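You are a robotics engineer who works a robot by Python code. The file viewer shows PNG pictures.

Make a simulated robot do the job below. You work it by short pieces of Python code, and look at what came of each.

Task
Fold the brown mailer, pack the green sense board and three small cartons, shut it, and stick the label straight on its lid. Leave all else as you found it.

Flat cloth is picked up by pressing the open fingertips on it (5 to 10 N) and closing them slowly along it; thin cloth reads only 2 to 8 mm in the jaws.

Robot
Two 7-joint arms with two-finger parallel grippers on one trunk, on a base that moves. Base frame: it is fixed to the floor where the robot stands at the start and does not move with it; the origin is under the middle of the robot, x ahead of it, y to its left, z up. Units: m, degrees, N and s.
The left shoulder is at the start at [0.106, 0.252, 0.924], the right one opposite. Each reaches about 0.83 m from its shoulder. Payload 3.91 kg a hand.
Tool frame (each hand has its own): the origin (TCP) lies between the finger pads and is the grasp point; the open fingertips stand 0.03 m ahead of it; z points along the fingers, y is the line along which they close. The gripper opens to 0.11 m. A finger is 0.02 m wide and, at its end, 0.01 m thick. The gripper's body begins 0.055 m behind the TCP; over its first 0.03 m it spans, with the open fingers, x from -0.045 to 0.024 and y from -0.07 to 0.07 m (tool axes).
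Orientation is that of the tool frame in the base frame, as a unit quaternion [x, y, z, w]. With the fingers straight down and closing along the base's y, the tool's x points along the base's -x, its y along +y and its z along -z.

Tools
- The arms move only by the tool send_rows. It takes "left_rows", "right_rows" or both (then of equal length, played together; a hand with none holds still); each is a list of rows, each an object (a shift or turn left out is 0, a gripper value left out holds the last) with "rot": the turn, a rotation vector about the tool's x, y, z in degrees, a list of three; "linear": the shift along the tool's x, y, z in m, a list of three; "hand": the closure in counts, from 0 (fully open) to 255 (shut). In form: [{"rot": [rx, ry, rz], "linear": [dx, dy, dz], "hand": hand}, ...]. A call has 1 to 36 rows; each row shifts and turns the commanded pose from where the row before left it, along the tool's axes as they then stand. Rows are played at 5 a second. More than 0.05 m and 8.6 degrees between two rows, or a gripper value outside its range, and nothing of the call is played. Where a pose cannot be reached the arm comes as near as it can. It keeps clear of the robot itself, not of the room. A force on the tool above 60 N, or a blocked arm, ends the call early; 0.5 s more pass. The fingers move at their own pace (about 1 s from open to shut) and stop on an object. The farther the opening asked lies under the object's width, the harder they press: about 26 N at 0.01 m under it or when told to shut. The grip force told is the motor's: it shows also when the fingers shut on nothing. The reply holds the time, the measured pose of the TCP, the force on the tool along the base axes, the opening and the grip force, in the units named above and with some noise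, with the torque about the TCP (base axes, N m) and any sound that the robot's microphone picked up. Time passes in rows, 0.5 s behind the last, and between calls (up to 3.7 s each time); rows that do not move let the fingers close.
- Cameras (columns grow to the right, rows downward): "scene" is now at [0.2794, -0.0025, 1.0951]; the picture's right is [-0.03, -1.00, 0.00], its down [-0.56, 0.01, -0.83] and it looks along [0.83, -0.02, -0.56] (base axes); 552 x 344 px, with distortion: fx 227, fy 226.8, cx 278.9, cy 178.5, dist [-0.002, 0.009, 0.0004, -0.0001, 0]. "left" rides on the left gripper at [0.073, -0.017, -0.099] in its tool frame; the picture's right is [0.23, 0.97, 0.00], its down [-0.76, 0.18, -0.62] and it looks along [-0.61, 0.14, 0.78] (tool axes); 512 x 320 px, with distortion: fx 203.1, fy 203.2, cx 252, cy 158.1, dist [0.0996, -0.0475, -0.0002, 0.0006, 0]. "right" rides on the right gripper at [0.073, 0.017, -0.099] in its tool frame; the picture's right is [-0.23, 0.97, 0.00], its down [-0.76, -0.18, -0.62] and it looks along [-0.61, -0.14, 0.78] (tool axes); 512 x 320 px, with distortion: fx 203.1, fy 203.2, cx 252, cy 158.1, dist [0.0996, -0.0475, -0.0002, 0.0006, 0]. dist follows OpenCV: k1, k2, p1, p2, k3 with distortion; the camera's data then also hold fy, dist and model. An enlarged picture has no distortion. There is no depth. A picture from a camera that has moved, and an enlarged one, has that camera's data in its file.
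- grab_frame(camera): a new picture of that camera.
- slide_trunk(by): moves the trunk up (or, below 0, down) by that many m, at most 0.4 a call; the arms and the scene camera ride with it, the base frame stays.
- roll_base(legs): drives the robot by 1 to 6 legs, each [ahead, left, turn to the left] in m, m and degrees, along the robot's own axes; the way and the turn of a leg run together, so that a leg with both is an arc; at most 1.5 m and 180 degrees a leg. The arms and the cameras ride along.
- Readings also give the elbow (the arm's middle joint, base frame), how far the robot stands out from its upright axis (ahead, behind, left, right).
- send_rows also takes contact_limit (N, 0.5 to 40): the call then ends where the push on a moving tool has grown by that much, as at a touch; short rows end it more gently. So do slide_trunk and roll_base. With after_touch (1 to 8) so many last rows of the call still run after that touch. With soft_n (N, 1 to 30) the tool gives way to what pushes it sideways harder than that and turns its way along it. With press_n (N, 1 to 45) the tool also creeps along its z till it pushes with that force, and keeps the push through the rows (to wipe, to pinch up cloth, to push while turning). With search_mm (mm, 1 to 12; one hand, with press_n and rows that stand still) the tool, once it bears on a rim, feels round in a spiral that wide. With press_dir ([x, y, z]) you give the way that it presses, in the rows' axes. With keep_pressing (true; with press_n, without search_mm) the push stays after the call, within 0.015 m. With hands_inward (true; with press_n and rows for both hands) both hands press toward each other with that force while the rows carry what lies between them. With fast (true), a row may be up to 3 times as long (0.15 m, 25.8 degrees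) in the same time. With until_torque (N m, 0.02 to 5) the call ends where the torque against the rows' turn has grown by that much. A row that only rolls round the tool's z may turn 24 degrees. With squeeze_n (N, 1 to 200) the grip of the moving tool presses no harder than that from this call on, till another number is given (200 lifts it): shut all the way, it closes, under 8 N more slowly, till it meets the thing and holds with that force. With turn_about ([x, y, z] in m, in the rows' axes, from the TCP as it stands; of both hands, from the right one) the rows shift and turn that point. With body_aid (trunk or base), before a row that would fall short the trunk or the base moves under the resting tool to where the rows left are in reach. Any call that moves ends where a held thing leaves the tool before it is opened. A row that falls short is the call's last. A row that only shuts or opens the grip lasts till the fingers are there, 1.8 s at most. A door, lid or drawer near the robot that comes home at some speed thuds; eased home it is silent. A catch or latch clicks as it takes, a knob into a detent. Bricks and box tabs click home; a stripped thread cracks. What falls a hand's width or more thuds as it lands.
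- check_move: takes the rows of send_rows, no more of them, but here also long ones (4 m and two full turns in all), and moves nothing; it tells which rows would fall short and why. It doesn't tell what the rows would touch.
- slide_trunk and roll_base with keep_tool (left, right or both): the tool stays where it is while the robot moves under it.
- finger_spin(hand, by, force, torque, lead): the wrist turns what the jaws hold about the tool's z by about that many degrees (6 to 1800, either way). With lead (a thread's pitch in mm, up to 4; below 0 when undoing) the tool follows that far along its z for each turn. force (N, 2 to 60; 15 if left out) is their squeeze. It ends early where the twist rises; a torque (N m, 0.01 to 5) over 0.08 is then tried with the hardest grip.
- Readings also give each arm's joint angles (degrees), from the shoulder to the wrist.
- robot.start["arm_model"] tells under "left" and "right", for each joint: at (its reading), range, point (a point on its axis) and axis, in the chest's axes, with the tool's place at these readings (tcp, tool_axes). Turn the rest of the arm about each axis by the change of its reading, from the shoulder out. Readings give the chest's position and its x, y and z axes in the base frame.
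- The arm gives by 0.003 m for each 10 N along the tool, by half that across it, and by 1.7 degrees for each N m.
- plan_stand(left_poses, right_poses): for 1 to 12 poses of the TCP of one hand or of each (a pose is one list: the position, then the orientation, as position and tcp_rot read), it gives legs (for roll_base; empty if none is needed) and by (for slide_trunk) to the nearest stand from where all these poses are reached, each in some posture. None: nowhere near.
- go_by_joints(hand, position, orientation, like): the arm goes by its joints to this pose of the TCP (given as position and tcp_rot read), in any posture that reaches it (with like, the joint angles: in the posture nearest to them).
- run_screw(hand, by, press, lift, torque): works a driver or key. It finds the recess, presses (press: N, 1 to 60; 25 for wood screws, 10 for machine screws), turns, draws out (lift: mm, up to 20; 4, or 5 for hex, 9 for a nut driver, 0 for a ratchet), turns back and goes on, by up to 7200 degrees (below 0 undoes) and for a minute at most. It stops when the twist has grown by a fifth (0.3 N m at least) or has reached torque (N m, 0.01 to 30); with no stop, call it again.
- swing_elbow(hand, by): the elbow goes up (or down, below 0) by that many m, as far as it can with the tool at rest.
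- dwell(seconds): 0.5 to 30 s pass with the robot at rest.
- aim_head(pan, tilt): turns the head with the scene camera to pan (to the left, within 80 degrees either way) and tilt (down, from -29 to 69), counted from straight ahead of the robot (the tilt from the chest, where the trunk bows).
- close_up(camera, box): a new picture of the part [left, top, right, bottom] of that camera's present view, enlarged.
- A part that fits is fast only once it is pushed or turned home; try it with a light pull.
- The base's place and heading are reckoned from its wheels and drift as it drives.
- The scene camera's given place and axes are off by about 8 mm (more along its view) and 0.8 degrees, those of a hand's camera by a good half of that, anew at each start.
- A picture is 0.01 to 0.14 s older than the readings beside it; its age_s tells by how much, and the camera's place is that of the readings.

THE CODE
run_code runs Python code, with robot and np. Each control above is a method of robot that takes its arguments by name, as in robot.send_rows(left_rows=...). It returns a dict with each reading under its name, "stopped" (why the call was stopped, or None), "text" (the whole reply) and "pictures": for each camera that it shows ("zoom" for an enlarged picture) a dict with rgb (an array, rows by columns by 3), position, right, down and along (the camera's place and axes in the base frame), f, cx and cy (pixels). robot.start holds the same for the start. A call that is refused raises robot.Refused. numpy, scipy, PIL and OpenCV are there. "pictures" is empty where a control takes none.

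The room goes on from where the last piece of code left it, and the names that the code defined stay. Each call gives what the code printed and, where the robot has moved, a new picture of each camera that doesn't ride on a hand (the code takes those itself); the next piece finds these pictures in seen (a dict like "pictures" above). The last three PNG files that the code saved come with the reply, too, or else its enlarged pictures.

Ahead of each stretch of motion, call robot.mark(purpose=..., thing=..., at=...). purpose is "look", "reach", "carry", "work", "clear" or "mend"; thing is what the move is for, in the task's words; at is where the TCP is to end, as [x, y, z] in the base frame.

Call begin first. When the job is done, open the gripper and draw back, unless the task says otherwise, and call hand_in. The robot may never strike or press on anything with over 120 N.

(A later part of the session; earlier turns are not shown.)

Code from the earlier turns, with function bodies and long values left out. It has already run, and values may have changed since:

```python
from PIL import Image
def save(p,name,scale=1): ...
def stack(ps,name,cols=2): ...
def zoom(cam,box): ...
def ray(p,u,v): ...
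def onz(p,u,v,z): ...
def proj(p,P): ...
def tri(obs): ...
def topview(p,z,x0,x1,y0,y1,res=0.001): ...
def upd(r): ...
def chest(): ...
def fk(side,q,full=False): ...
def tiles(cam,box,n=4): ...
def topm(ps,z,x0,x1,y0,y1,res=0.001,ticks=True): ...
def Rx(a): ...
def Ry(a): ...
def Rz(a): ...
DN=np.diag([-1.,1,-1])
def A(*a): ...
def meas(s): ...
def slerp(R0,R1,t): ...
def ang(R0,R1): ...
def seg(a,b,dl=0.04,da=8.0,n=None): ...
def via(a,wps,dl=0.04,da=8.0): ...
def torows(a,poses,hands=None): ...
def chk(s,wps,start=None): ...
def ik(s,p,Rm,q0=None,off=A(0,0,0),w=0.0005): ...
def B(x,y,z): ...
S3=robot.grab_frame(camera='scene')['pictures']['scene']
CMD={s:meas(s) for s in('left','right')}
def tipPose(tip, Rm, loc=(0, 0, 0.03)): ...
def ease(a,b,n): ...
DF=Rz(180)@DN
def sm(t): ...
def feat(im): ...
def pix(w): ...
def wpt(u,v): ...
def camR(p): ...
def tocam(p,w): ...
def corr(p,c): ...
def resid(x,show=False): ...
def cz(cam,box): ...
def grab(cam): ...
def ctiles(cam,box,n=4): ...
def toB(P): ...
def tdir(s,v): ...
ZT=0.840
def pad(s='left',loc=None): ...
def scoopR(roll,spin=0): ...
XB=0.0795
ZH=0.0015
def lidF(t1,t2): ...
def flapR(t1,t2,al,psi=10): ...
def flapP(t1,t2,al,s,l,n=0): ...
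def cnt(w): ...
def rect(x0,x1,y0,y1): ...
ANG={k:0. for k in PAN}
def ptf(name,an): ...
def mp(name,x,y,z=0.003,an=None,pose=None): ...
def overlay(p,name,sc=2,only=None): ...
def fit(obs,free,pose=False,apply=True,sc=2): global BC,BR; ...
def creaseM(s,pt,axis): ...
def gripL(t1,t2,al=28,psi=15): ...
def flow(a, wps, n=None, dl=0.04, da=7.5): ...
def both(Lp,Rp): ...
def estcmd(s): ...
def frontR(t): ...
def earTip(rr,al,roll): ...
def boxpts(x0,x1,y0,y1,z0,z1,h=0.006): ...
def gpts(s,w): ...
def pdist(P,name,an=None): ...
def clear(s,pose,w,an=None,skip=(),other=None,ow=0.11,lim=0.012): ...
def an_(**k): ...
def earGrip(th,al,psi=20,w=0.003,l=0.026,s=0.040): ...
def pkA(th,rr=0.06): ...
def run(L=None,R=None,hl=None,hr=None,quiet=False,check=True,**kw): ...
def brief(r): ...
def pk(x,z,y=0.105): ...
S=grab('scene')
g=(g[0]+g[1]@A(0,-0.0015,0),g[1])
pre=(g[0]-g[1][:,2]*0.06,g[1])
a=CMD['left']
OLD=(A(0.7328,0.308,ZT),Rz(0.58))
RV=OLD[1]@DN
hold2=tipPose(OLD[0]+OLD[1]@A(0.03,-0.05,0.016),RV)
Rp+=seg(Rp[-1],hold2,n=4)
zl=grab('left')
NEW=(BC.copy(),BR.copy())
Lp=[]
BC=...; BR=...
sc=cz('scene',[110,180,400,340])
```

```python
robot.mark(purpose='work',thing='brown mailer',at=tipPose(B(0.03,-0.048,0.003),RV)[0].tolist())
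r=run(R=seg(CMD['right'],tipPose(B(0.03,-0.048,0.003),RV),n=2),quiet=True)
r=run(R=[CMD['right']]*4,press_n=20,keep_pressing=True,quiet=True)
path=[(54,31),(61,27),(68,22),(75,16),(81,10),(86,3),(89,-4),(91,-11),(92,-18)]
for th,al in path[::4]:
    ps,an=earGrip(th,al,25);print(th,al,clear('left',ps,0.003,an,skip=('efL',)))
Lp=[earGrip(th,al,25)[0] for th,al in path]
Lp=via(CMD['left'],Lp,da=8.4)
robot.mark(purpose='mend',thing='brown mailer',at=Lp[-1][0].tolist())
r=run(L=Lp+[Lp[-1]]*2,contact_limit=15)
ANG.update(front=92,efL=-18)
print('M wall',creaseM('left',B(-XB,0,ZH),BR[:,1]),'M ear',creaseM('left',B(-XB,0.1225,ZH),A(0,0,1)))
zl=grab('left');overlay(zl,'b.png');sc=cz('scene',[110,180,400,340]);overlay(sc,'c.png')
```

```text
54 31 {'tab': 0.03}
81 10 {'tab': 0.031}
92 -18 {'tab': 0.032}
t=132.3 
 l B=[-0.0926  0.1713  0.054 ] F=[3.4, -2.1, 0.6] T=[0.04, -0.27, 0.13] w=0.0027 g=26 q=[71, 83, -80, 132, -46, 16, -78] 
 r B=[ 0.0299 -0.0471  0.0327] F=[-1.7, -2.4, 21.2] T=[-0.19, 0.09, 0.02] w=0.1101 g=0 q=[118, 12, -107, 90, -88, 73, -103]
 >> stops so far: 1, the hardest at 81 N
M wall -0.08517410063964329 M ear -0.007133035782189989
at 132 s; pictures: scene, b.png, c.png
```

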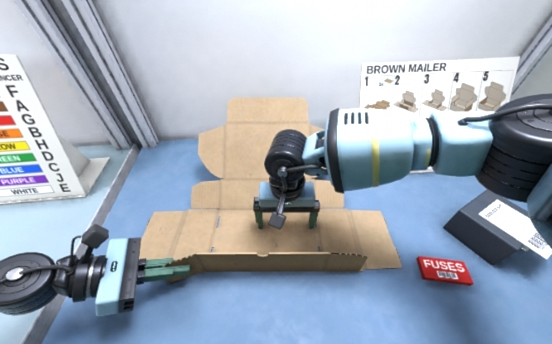

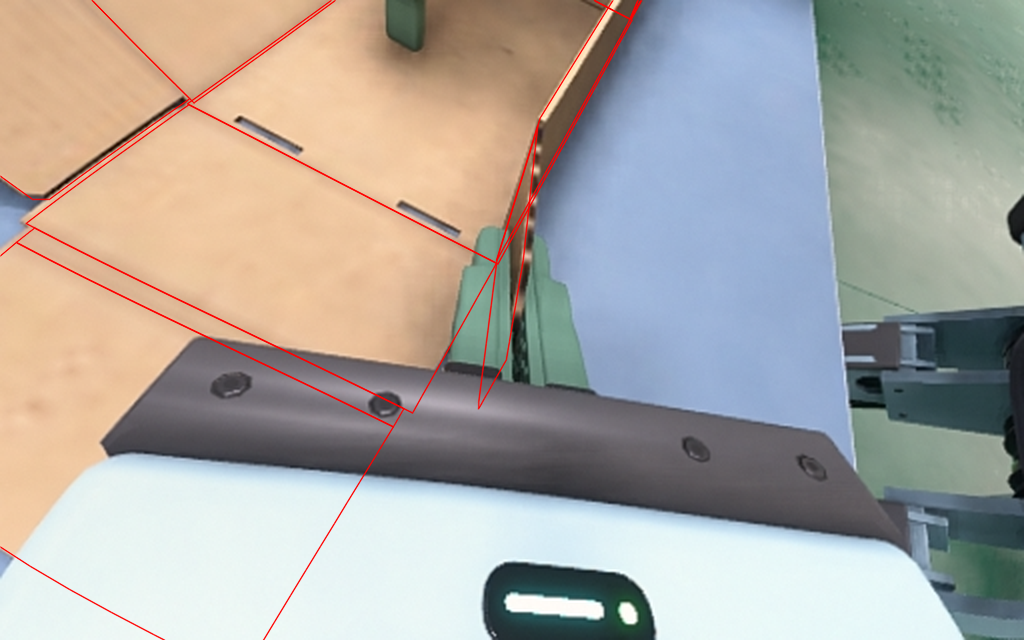

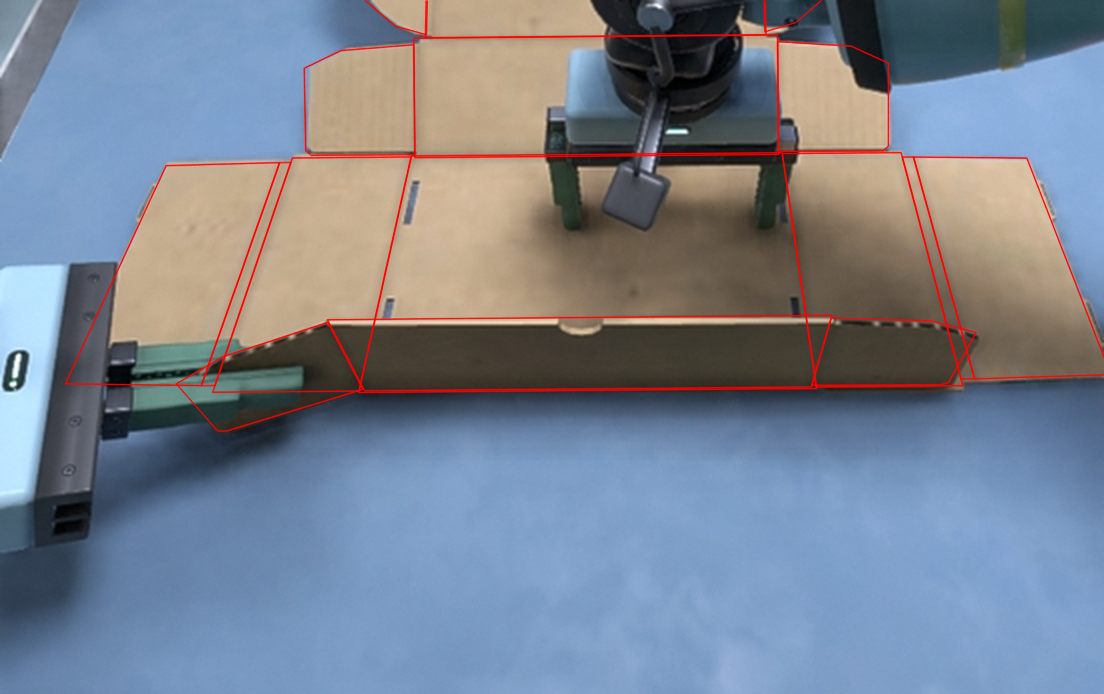

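```python
a=CMD['left'];RP=BR@DN
b=earGrip(80,0,25)[0]
w1=(b[0]-b[1][:,2]*0.012,b[1]);w2=(b[0]-b[1][:,2]*0.055+A(-0.012,0,0.02),slerp(b[1],RP,0.2))
w3=(B(-0.145,0.17,0.12),slerp(b[1],RP,0.75));w4=pk(-0.143,0.075,0.115);w5=pk(-0.141,0.046)
Lp=flow(a,[w1,w2,w3,w4,w5],dl=0.025)
ANG.update(front=47,efL=0)
print([clear('left',p,0.0) for p in Lp[5:]])
robot.mark(purpose='reach',thing='brown mailer',at=w5[0].tolist())
r=run(L=Lp,hl=[cnt(0.035)]*7+[255]);print(meas('left')[0]-CMD['left'][0]);CMD['left']=meas('left')
zl=grab('left');overlay(zl,'b.png');sc=cz('scene',[110,180,400,340]);overlay(sc,'c.png')
```

```text
[{'tab': 0.069}, {'tab': 0.073}, {'tab': 0.077}, {'tab': 0.08}, {'tab': 0.082}, {'tab': 0.085}, {'tab': 0.086}, {'tab': 0.087}, {'tab': 0.087}, {'tab': 0.084}, {'tab': 0.08}, {'tab': 0.072}, {'tab': 0.046, 'f:front': 0.007}]
t=136.4 
 l B=[-0.151   0.1037  0.0773] F=[-0.3, 1.0, 0.0] T=[0.03, 0.01, -0.02] w=0.0001 g=18 q=[100, 40, -82, 142, -100, 98, -79] 
 r B=[ 0.0299 -0.047   0.0326] F=[-2.0, -3.1, 19.7] T=[-0.24, 0.1, 0.03] w=0.1100 g=0 q=[119, 12, -107, 91, -88, 74, -103]
 >> stops so far: 1, the hardest at 81 N
[ 0.0001 -0.0013  0.0013]
at 136 s; pictures: scene, b.png, c.png
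```

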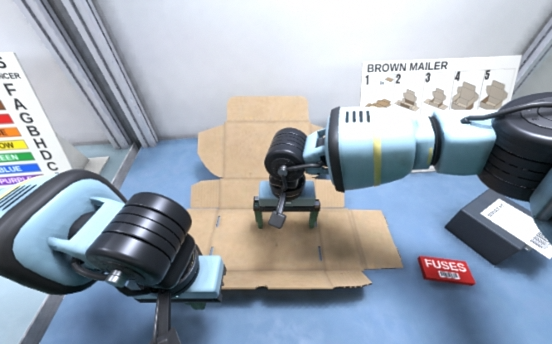

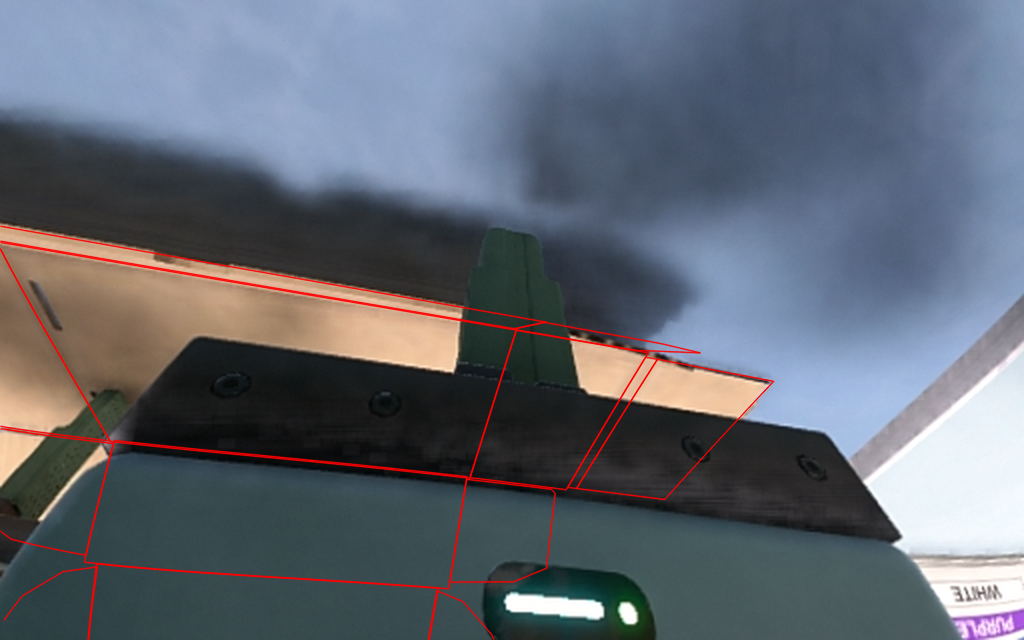

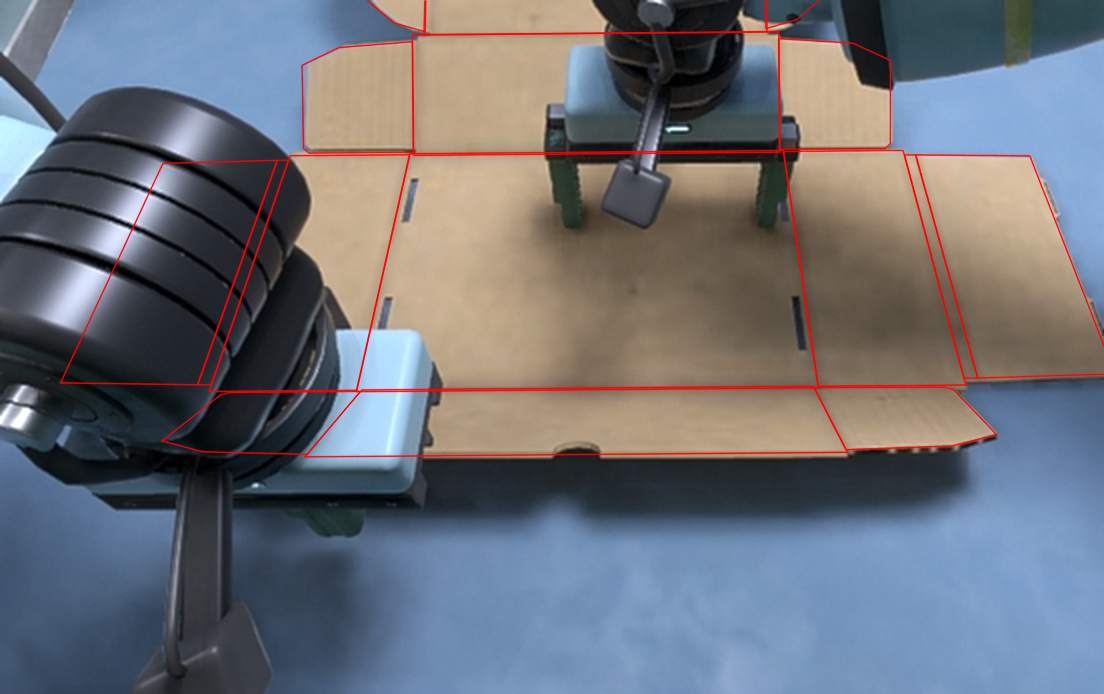

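```python
fit([(zl,(692,369),'efL',-.1403,.197,.0015),(zl,(300,286),'front',-.158,.05,.0015)][:1],['efL'])
Lq=[pk(-0.133,0.048),pk(-0.12,0.053),pk(-0.107,0.058),pk(-0.094,0.061)]+[pkA(t) for t in(88,96,104,112,120,128,136,144,151,158,165)]
print(clear('left',Lq[-1],0,an_(front=165),skip=('front',)),clear('right',meas('right'),0.11,an_(front=165),other=Lq[-1],ow=0))
robot.mark(purpose='work',thing='brown mailer',at=Lq[-1][0].tolist())
r=run(L=Lq[:4],quiet=True)
r=run(L=Lq[4:]+[Lq[-1]]*2,contact_limit=12);print('M',creaseM('left',B(-XB,0,ZH),BR[:,1]))
ANG.update(front=165);overlay(cz('scene',[110,180,400,340]),'a.png');overlay(grab('left'),'b.png')
```

```text
{'efL': np.float64(7.2)} None res mm [1.7]
{'tab': 0.02, 'arm': 0.037} {'tab': 0.002, 'f:base': 0.0, 'arm': 0.037}
t=141.4 
 l B=[-0.0445  0.1053  0.0709] F=[-4.3, -1.4, 2.4] T=[-0.05, 0.08, 0.02] w=0.0001 g=18 q=[101, 38, -81, 121, -100, 96, -98] 
 r B=[ 0.0299 -0.047   0.0326] F=[-1.3, -2.4, 19.6] T=[-0.16, 0.09, 0.02] w=0.1098 g=0 q=[119, 12, -107, 90, -88, 73, -103]
 >> stops so far: 1, the hardest at 81 N | stopped in row 10 (left hand): the force on the tool changed by as much as was asked; the commanded pose now lies on the row's line, as far along as the tool got
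M -0.30279787529736046
at 141 s; pictures: scene, a.png, b.png
```

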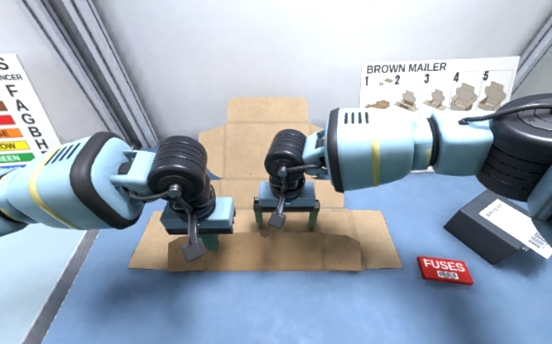

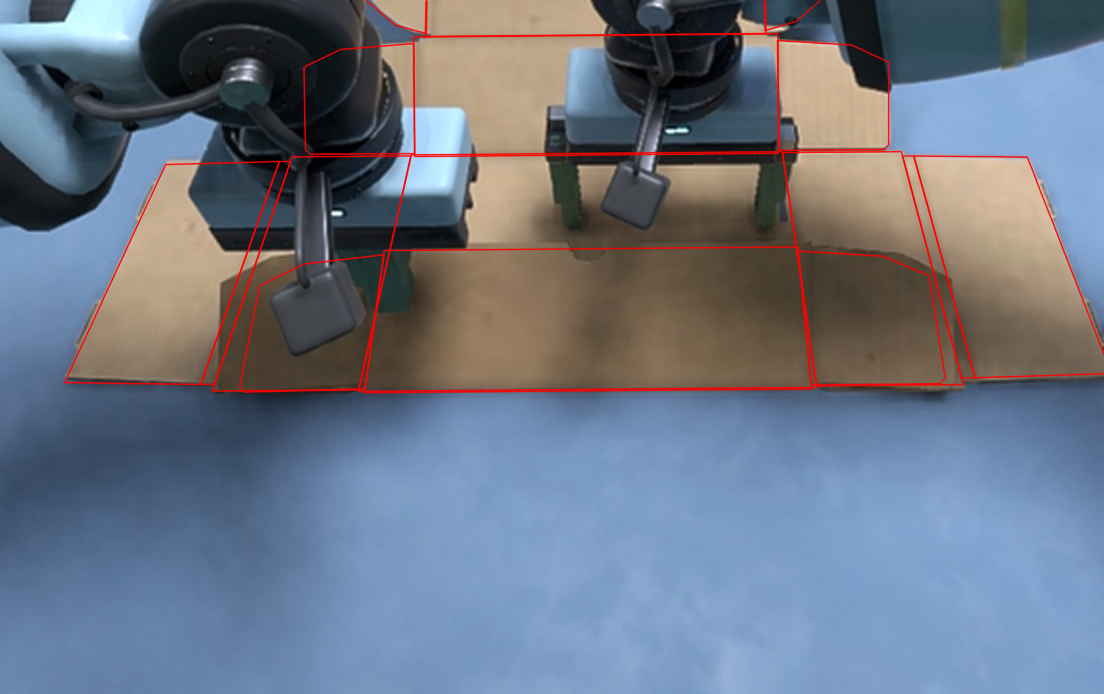

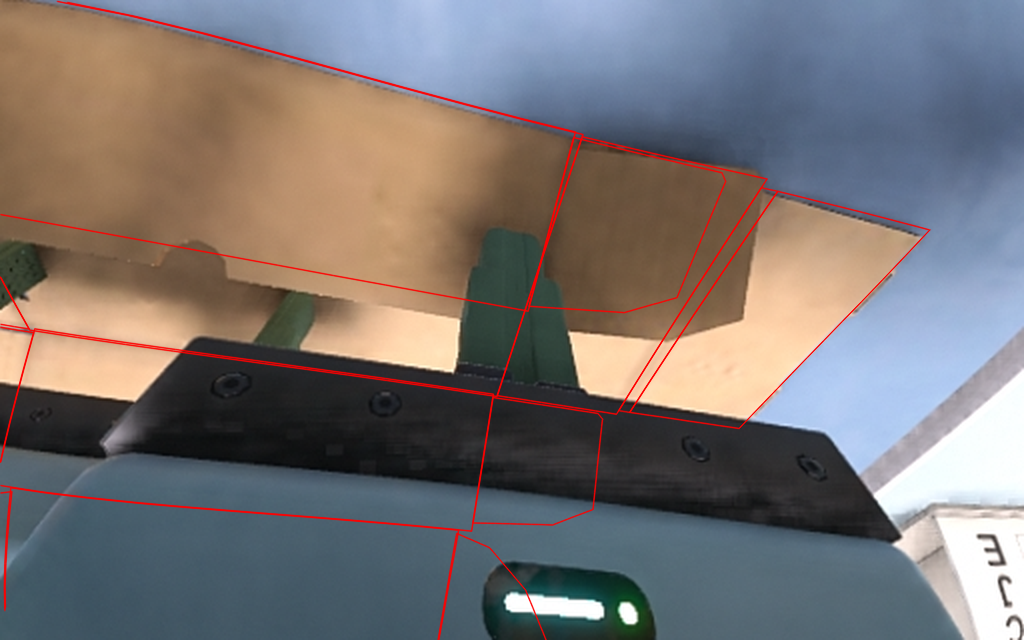

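```python
zl=grab('left');sc=cz('scene',[110,180,400,340]);ANG.update(front=140,efL=0)
fit([(zl,(743,319),'efL',-.1403,.197,0),(zl,(673,340),'efL',-.152,.172,0),(sc,(220,284),'efL',-.1403,.197,0),(sc,(952,281),'efR',-.1403,-.197,0),(sc,(805,243),'front',-.158,-.1225,0)],['front','efL','efR'])
CMD['left']=meas('left')
robot.mark(purpose='clear',thing='brown mailer',at=pkA(60)[0].tolist())
r=run(L=[pkA(t) for t in(128,112,95,78,62)])
ANG.update(front=80);zl=grab('left');overlay(zl,'b.png');sc=cz('scene',[110,180,400,340]);overlay(sc,'c.png')
```

```text
{'front': np.float64(142.5), 'efL': np.float64(-11.7), 'efR': np.float64(-19.8)} None res mm [1.2 2.1 0.4 0.8 1.6]
t=143.3 
 l B=[-0.1163  0.1057  0.0818] F=[-0.5, -0.2, -0.9] T=[0.01, -0.01, -0.05] w=0.0001 g=18 q=[100, 40, -80, 136, -99, 98, -85] 
 r B=[ 0.03   -0.047   0.0326] F=[-1.8, -3.2, 20.7] T=[-0.21, 0.1, 0.05] w=0.1098 g=0 q=[119, 12, -107, 90, -88, 73, -103]
 >> stops so far: 1, the hardest at 81 N
at 143 s; pictures: scene, b.png, c.png
```

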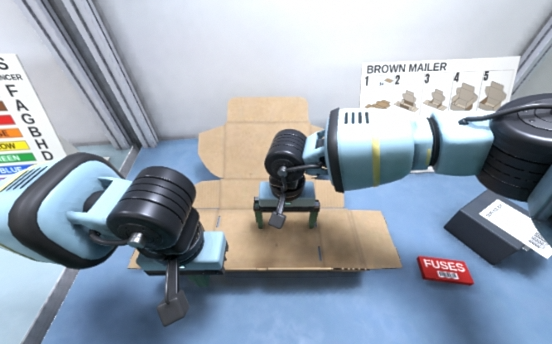

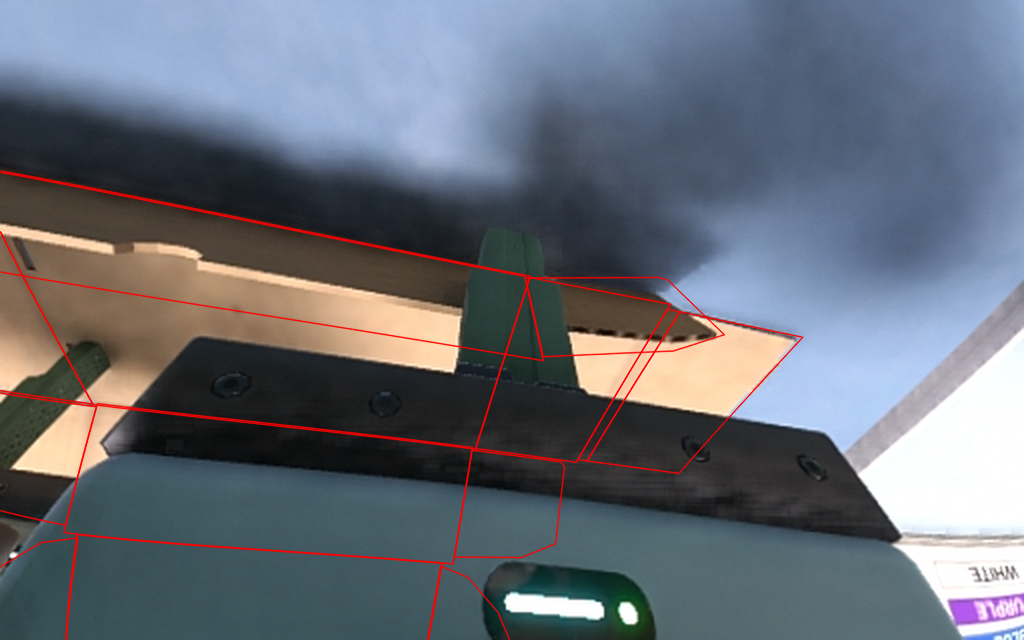

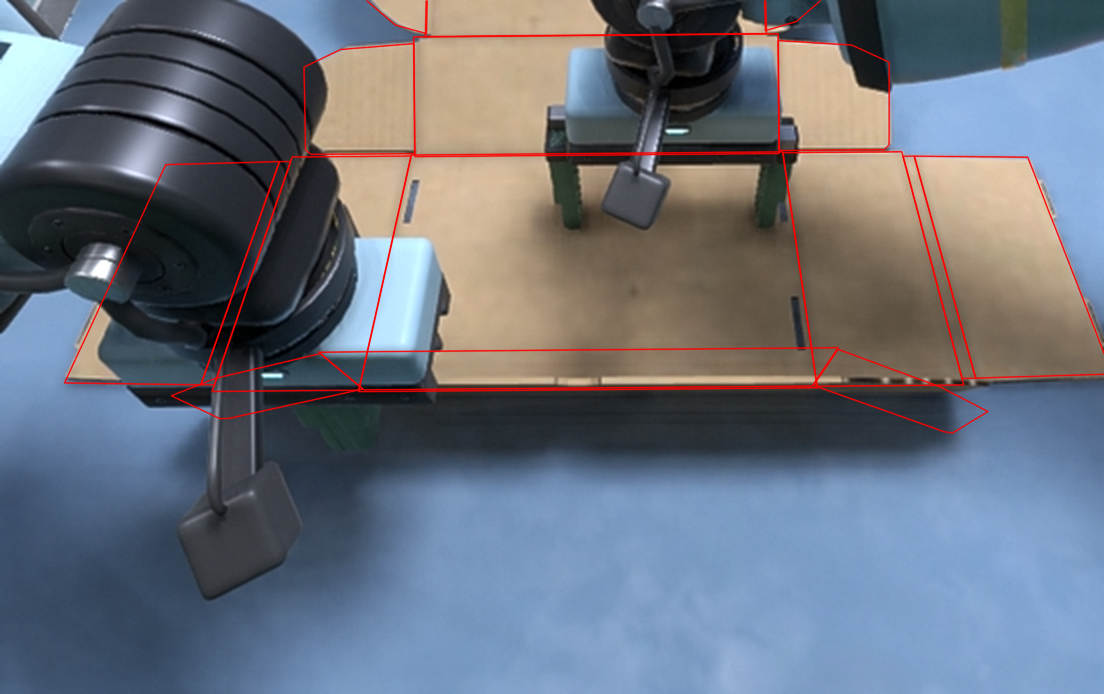

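```python
robot.mark(purpose='clear',thing='brown mailer',at=pk(-0.128,0.052)[0].tolist())
r=run(L=seg(CMD['left'],pk(-0.128,0.052),n=2))
ANG.update(front=68,efL=5,efR=0);zl=grab('left');overlay(zl,'b.png');sc=cz('scene',[110,180,400,340]);overlay(sc,'c.png')
```

```text
t=144.1 
 l B=[-0.1362  0.1059  0.0826] F=[-0.5, 0.1, -0.8] T=[-0.01, 0.04, 0.02] w=0.0001 g=18 q=[100, 40, -80, 139, -99, 99, -82] 
 r B=[ 0.03   -0.047   0.0326] F=[-2.5, -3.6, 20.6] T=[-0.17, 0.09, 0.03] w=0.1098 g=0 q=[119, 12, -107, 90, -88, 73, -103]
 >> stops so far: 1, the hardest at 81 N
at 144 s; pictures: scene, b.png, c.png
```

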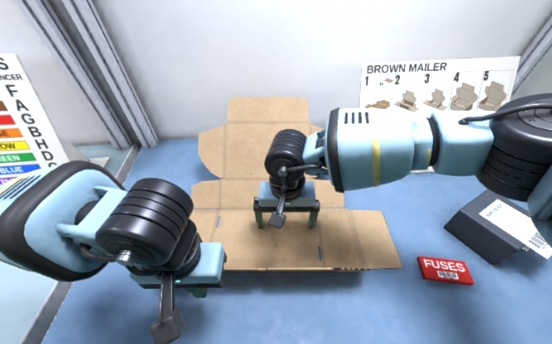

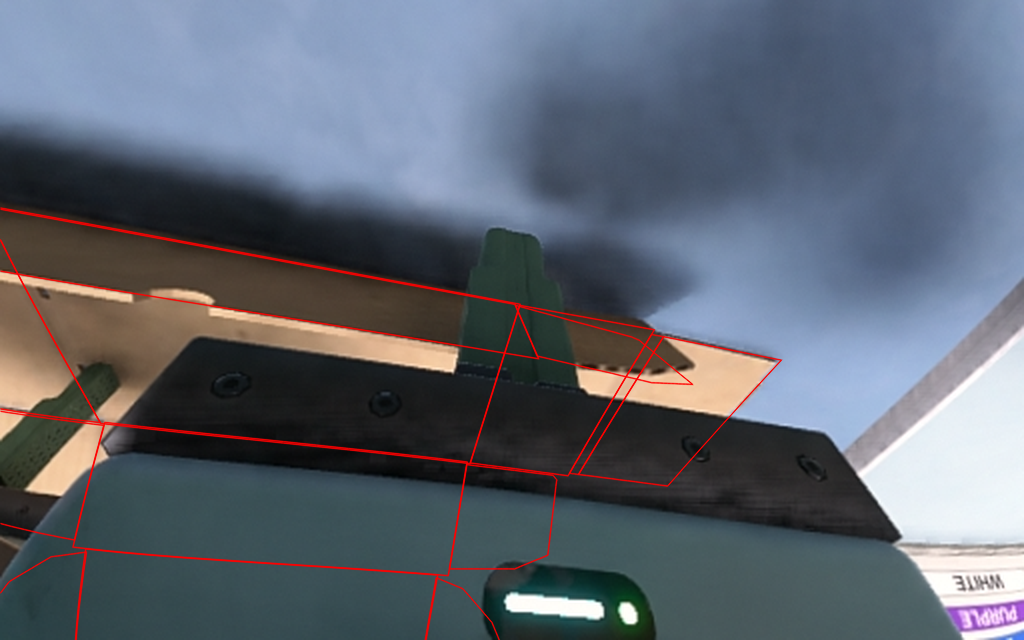

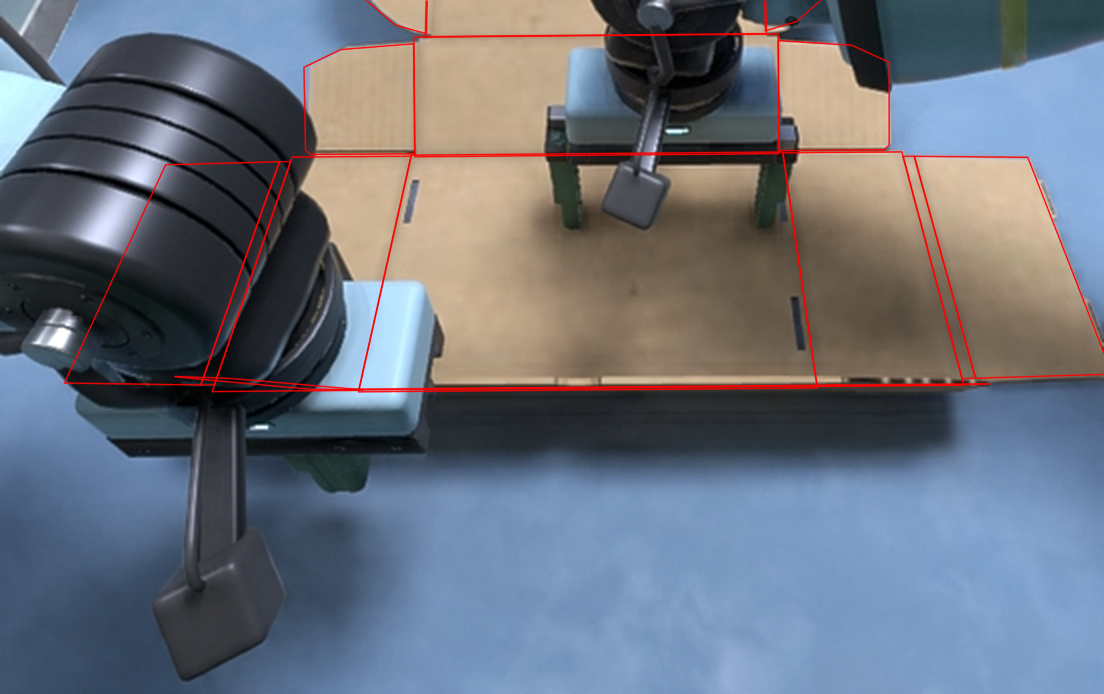

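```python
ANG.update(front=70,efL=-2,efR=0,back=44.4,lid=-7,dustL=2)
sc=cz('scene',[170,70,370,220]);overlay(sc,'a.png')
def gripL(t1,t2,al,psi,s=0.078,l=0.028):
    Rm=flapR(t1,t2,al,psi);return (flapP(t1,t2,al,s,l)-Rm[:,2]*0.03,Rm)
RV=BR@DN;hold3=tipPose(B(0.0,-0.258,0.003),RV)
for psi in(5,12):
  q=A(82,53,-63,90,-42,31,-32)
  for t1,t2,al in[(44.4,-7,2),(60,-3,2),(90,0,2),(115,0,0),(130,0,-4),(145,0,-8)]:
    ps=gripL(t1,t2,al,psi);an=an_(back=t1,lid=t2,dustL=al)
    q,e,ea,el=ik('left',*ps,q);print(psi,t1,q.round(0),round(e,4),el.round(2),clear('left',ps,0.003,an,skip=('dustL',),other=hold3),clear('right',hold3,0.04,an,skip=('inR',),other=ps,lim=0.02))
```

```text
5 44.4 [ 84.  31. -55.  43. -27.  78. -47.] 0.0 [0.61 0.68 1.  ] {'tab': 0.039} {'tab': 0.003}
5 60 [ 78.  39. -50.  62. -28.  71. -60.] 0.0 [0.57 0.72 0.99] {'tab': 0.063} {'tab': 0.003}
5 90 [ 63.  48. -38.  87. -30.  65. -87.] 0.0 [0.51 0.76 0.97] {'tab': 0.079} {'tab': 0.003}
5 115 [  51.   51.  -29.   98.  -32.   66. -111.] 0.0 [0.46 0.78 0.95] {'tab': 0.066} {'tab': 0.003, 'b:dustR': 0.016}
5 130 [  46.   51.  -27.  101.  -36.   70. -125.] 0.0 [0.44 0.78 0.95] {'tab': 0.058} {'tab': 0.003, 'b:dustR': 0.016}
5 145 [  42.   52.  -25.  104.  -41.   72. -139.] 0.0 [0.43 0.78 0.95] {'tab': 0.04} {'tab': 0.003}
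12 44.4 [ 79.  34. -52.  51. -24.  70. -48.] 0.0 [0.58 0.69 0.98] {'tab': 0.023} {'tab': 0.003}
12 60 [ 73.  39. -45.  65. -24.  68. -63.] 0.0 [0.56 0.72 0.97] {'tab': 0.042} {'tab': 0.003}
12 90 [ 60.  44. -34.  84. -26.  67. -90.] 0.0 [0.5  0.75 0.95] {'tab': 0.053} {'tab': 0.003}
12 115 [  50.   46.  -27.   93.  -30.   73. -113.] 0.0 [0.47 0.76 0.93] {'tab': 0.043} {'tab': 0.003, 'b:dustR': 0.016}
12 130 [  47.   46.  -26.   95.  -34.   78. -126.] 0.0 [0.45 0.76 0.93] {'tab': 0.037} {'tab': 0.003, 'b:dustR': 0.016}
12 145 [  44.   47.  -24.   98.  -41.   81. -139.] 0.0 [0.44 0.76 0.93] {'tab': 0.032} {'tab': 0.003}
at 144 s; pictures: a.png
```

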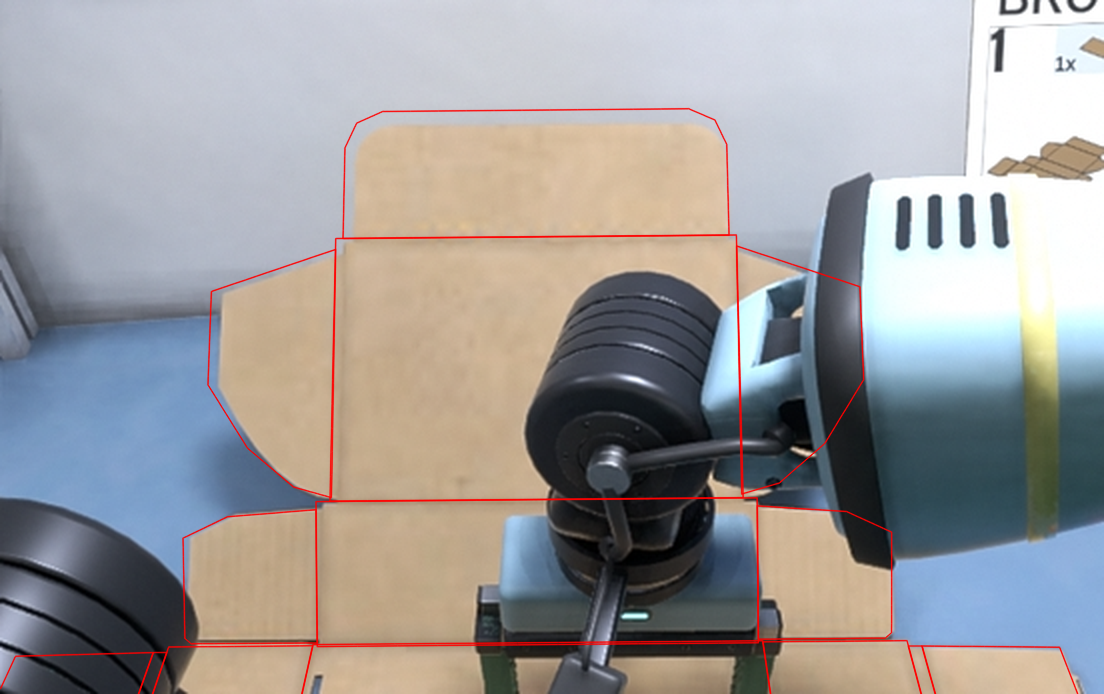

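```python
fit([(sc,(319,501),'back',.160,.1225),(sc,(344,241),'lid',.3115,.1147),(sc,(222,293),'dustL',.280,.184),(sc,(186,539),'ebL',.1403,.197),(sc,(395,125),'tuck',.388,.089)],['back','lid','dustL','tuck'])
g=gripL(ANG['back'],ANG['lid'],ANG['dustL'],5);pre=(g[0]-g[1][:,2]*0.06,g[1])
a=CMD['left']=meas('left')
Rm1=BR@Rx(-35)@Rz(50)@DN;Rm2=BR@Ry(-75)@Rx(-70)@DF
Lp=flow(a,[(B(-0.125,0.16,0.14),slerp(a[1],Rm1,0.35)),(B(-0.05,0.225,0.15),Rm1),(B(0.09,0.25,0.135),Rm2),pre],dl=0.035)
a=CMD['right']=estcmd('right')
Rp=flow(a,[(a[0]+A(0,-0.003,0.028),a[1]),tipPose(B(0.005,-0.235,0.03),RV),tipPose(B(0,-0.258,0.014),RV)],dl=0.03)
print(len(Lp),[clear('left',p,0.04) for p in Lp[::3]],[clear('right',p,0.11) for p in Rp[1::2]])
robot.mark(purpose='reach',thing='brown mailer',at=g[0].tolist())
r=run(Lp,Rp,hl=[255]*6+[cnt(0.04)],hr=[0,0,cnt(0.04)])
for s in CMD: print(meas(s)[0]-CMD[s][0]);CMD[s]=meas(s)
r=run(R=seg(CMD['right'],tipPose(B(0,-0.258,0.0025),RV),n=2),quiet=True)
r=run(R=[CMD['right']]*4,press_n=32,keep_pressing=True)
zl=grab('left');overlay(zl,'b.png');overlay(grab('scene'),'c.png')
```

```text
{'back': np.float64(38.5), 'lid': np.float64(-2.4), 'dustL': np.float64(1.6), 'tuck': np.float64(-5.1)} None res mm [0.4 3.  2.9 0.8 3.8]
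25 [{'tab': 0.077}, {'tab': 0.106}, {'tab': 0.109}, {'tab': 0.112}, {'tab': 0.116}, {'tab': 0.115}, {'tab': 0.093}, {'tab': 0.069}, {'tab': 0.029}] [{'tab': 0.026}, {'tab': 0.028}, {'tab': 0.03}, {'tab': 0.03}]
t=150.1 
 l B=[0.1997 0.2279 0.0925] F=[-0.2, 0.5, -0.1] T=[0.0, 0.01, 0.03] w=0.0398 g=0 q=[93, 26, -70, 16, -15, 96, -54] 
 r B=[-0.0001 -0.2583  0.0426] F=[-0.2, 0.3, 0.0] T=[-0.02, 0.02, -0.02] w=0.0403 g=0 q=[124, 47, -112, 113, -92, 73, -116]
 >> stops so far: 1, the hardest at 81 N
[ 0.0025 -0.0037 -0.0032]
[-0.0001 -0.0003 -0.0014]
t=151.8 
 l B=[0.1982 0.2301 0.0932] F=[0.5, -0.8, -0.2] T=[-0.01, -0.02, -0.01] w=0.0398 g=0 q=[93, 26, -70, 15, -15, 96, -54] 
 r B=[-0.0002 -0.2588  0.0317] F=[-4.6, -6.1, 31.6] T=[-0.03, 0.19, -0.02] w=0.0401 g=0 q=[122, 47, -113, 112, -93, 72, -116]
 >> stops so far: 1, the hardest at 81 N
at 152 s; pictures: scene, b.png, c.png
```

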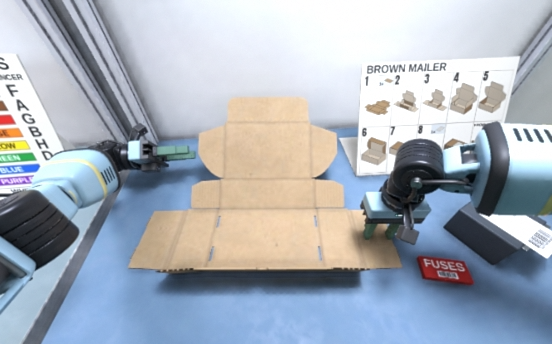

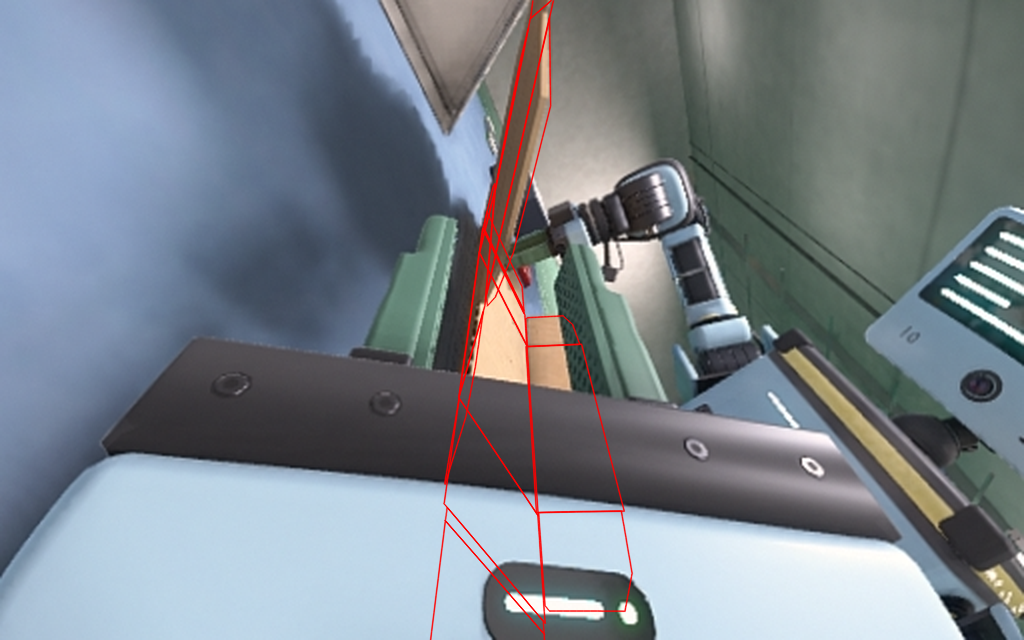

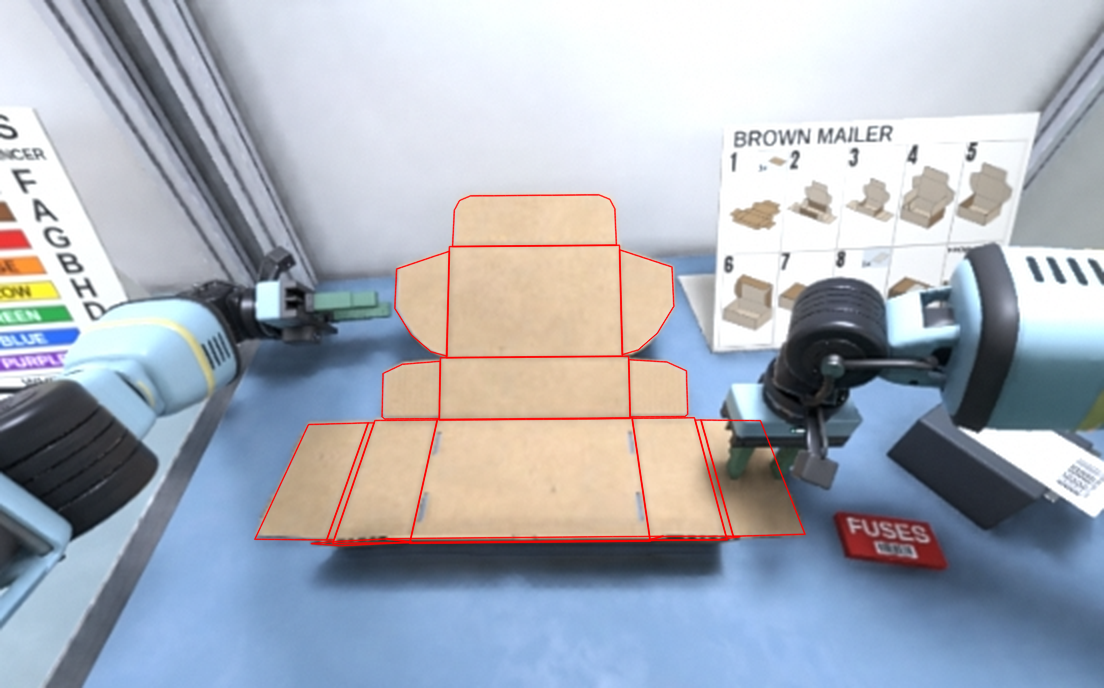

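```python
CMD['left']=meas('left')
robot.mark(purpose='reach',thing='brown mailer',at=g[0].tolist())
r=run(L=seg(CMD['left'],g,n=3)+[g,g],hl=[cnt(0.04),cnt(0.035),cnt(0.02),255],quiet=True)
Lp=[gripL(t,-2,1.5,5) for t in np.linspace(38.5,120,14)[1:]]
robot.mark(purpose='work',thing='brown mailer',at=Lp[-1][0].tolist())
r=run(L=Lp+[Lp[-1]]*2);print('M',creaseM('left',B(XB,0,ZH),BR[:,1]))
ANG.update(back=120,lid=-2,tuck=0);overlay(grab('left'),'b.png');overlay(grab('scene'),'c.png')
```

```text
t=156.6 
 l B=[0.0015 0.1717 0.1397] F=[2.7, -2.0, 0.1] T=[-0.26, -0.24, 0.05] w=0.0022 g=26 q=[58, 60, -46, 100, -18, 60, -127] 
 r B=[-0.0001 -0.2587  0.0317] F=[-5.9, -5.7, 32.2] T=[-0.03, 0.18, 0.02] w=0.0401 g=0 q=[122, 47, -113, 112, -93, 72, -116]
 >> stops so far: 1, the hardest at 81 N
M 0.1407633571124282
at 157 s; pictures: scene, b.png, c.png
```

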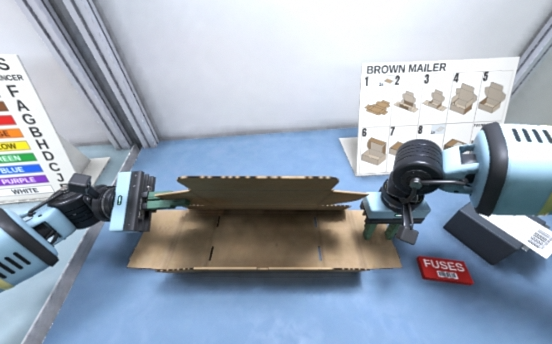

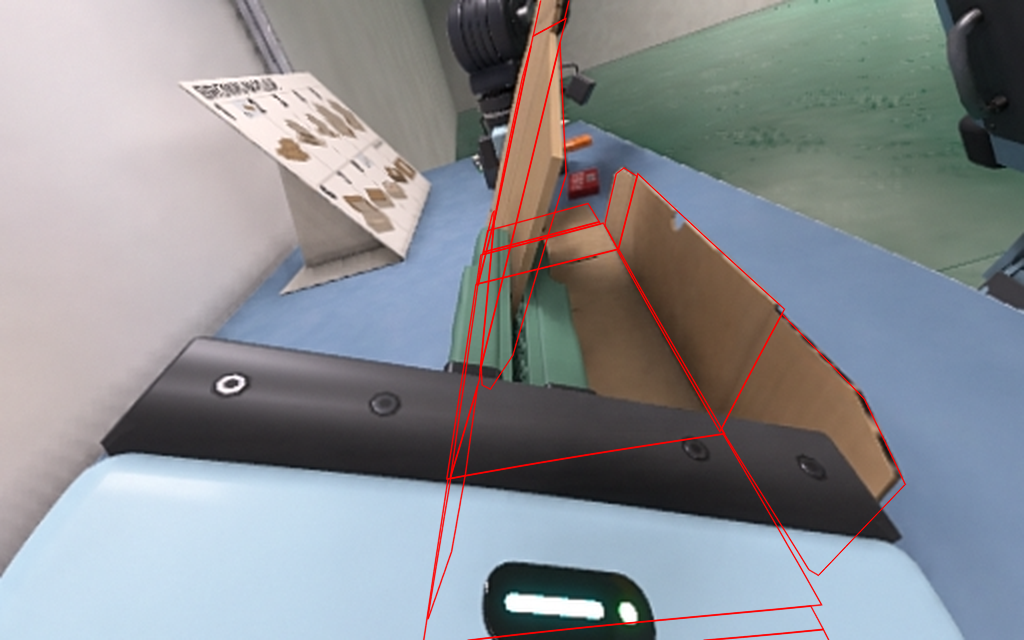

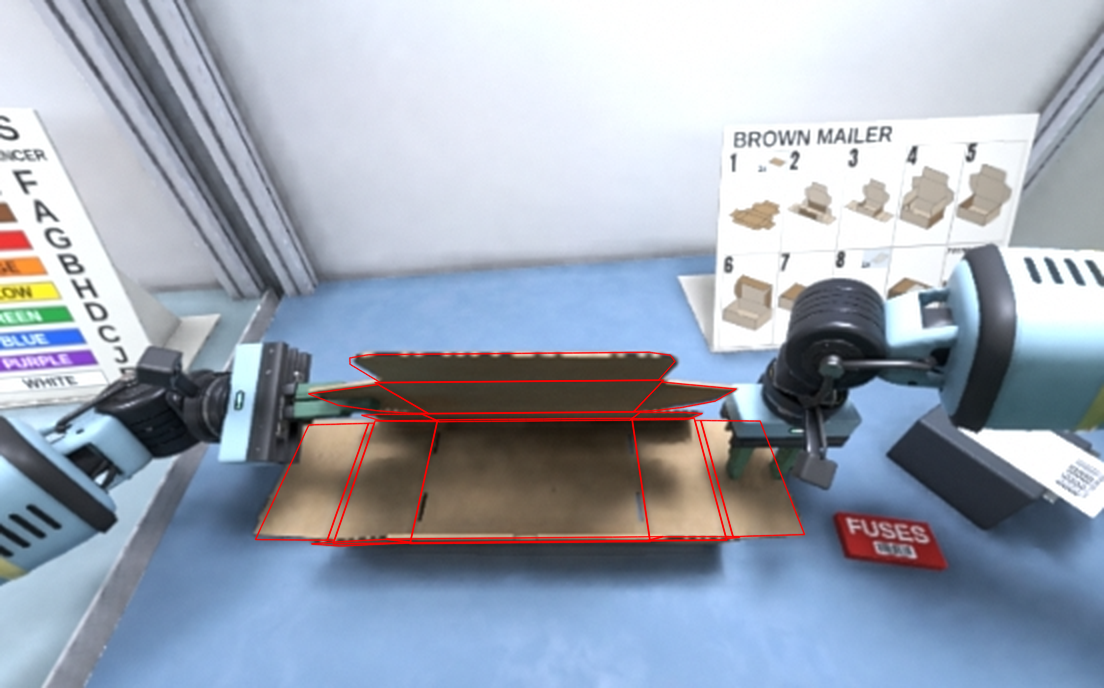

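```python
Lp=[gripL(t,-2-(t-120)*0.15,1.5,5) for t in np.linspace(120,150,7)[1:]]
robot.mark(purpose='work',thing='brown mailer',at=Lp[-1][0].tolist())
r=run(L=Lp+[Lp[-1]]*2,contact_limit=12);print('M',creaseM('left',B(XB,0,ZH),BR[:,1]))
ANG.update(back=150,lid=-6.5);zl=grab('left');overlay(zl,'b.png');sc=cz('scene',[110,180,400,340]);overlay(sc,'c.png')
```

```text
t=160.2 
 l B=[-0.051   0.1735  0.0912] F=[4.6, 4.3, 5.6] T=[-0.4, -0.5, 0.15] w=0.0030 g=26 q=[45, 61, -40, 104, -20, 62, -159] 
 r B=[-0.0001 -0.2584  0.0317] F=[-4.9, -5.8, 31.2] T=[-0.05, 0.18, 0.22] w=0.0399 g=0 q=[122, 47, -113, 112, -93, 72, -116]
 >> stops so far: 1, the hardest at 81 N
M 0.6516359556209053
at 161 s; pictures: scene, b.png, c.png
```

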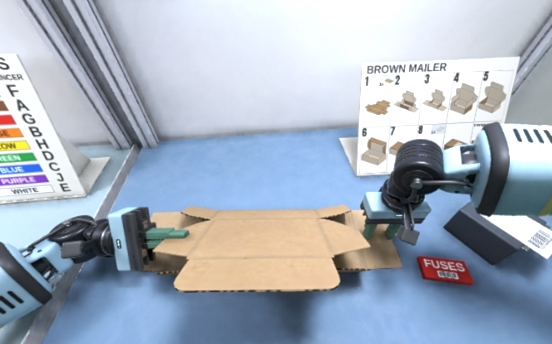

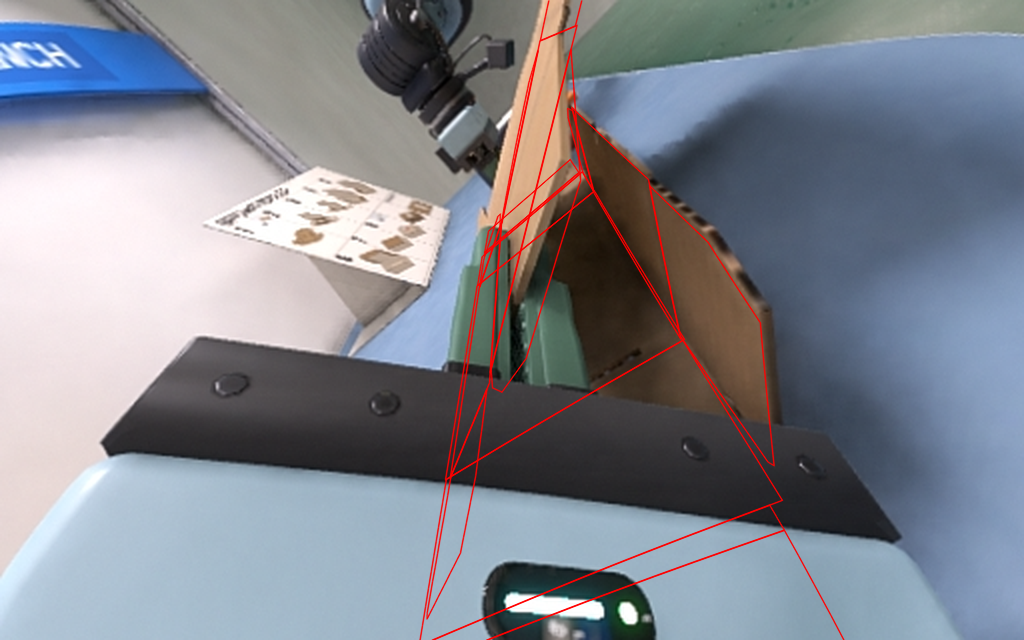

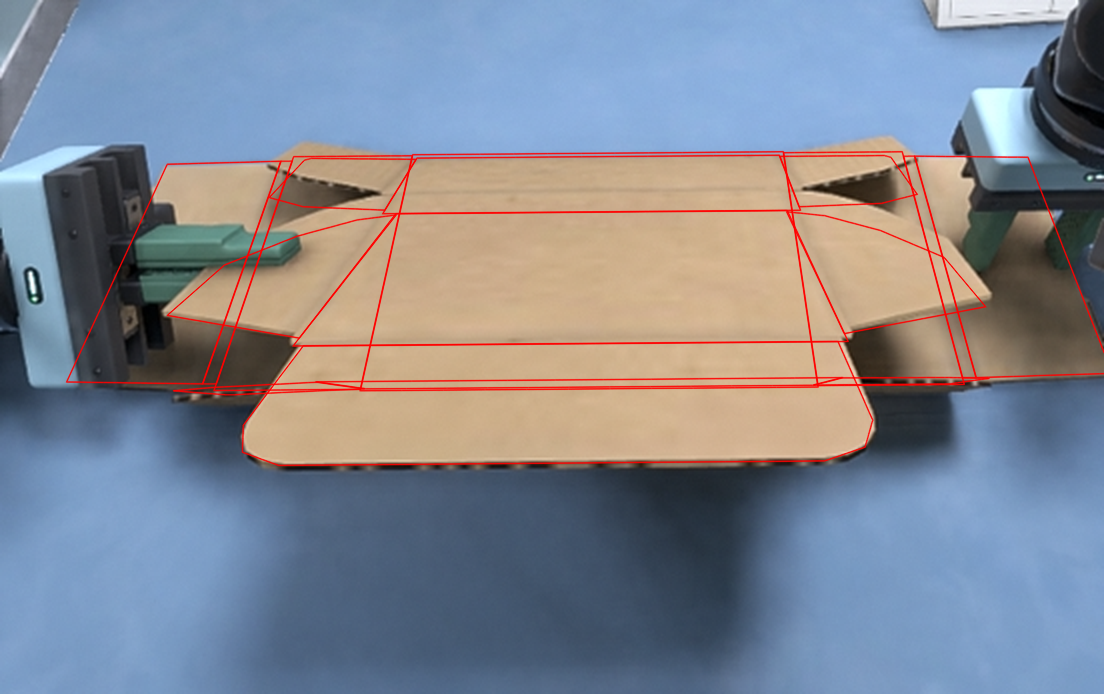

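```python
Lp=[gripL(t,t2,1.5,5) for t,t2 in zip(np.linspace(150,66,14)[1:],np.r_[-4,-2,np.zeros(11)])]
robot.mark(purpose='work',thing='brown mailer',at=Lp[-1][0].tolist())
r=run(L=Lp,quiet=True)
b=gripL(60,0,1.5,5)
Lp=flow(CMD['left'],[(b[0]-b[1][:,2]*0.015,b[1]),(b[0]-b[1][:,2]*0.065,b[1])],dl=0.02)
robot.mark(purpose='clear',thing='brown mailer',at=Lp[-1][0].tolist())
r=run(L=Lp,hl=[cnt(0.04),cnt(0.05)])
ANG.update(back=58,lid=0);zl=grab('left');overlay(zl,'b.png');sc=cz('scene',[120,70,420,300]);overlay(sc,'c.png')
```

```text
t=166.2 
 l B=[0.153  0.2348 0.1326] F=[0.5, -0.2, 0.3] T=[0.0, -0.02, 0.02] w=0.0495 g=0 q=[85, 45, -64, 55, -14, 80, -71] 
 r B=[ 0.0006 -0.2568  0.0336] F=[-4.7, -6.1, 33.1] T=[-0.06, 0.2, 0.17] w=0.0399 g=0 q=[122, 47, -113, 113, -93, 72, -116]
 >> stops so far: 1, the hardest at 81 N
at 166 s; pictures: scene, b.png, c.png
```

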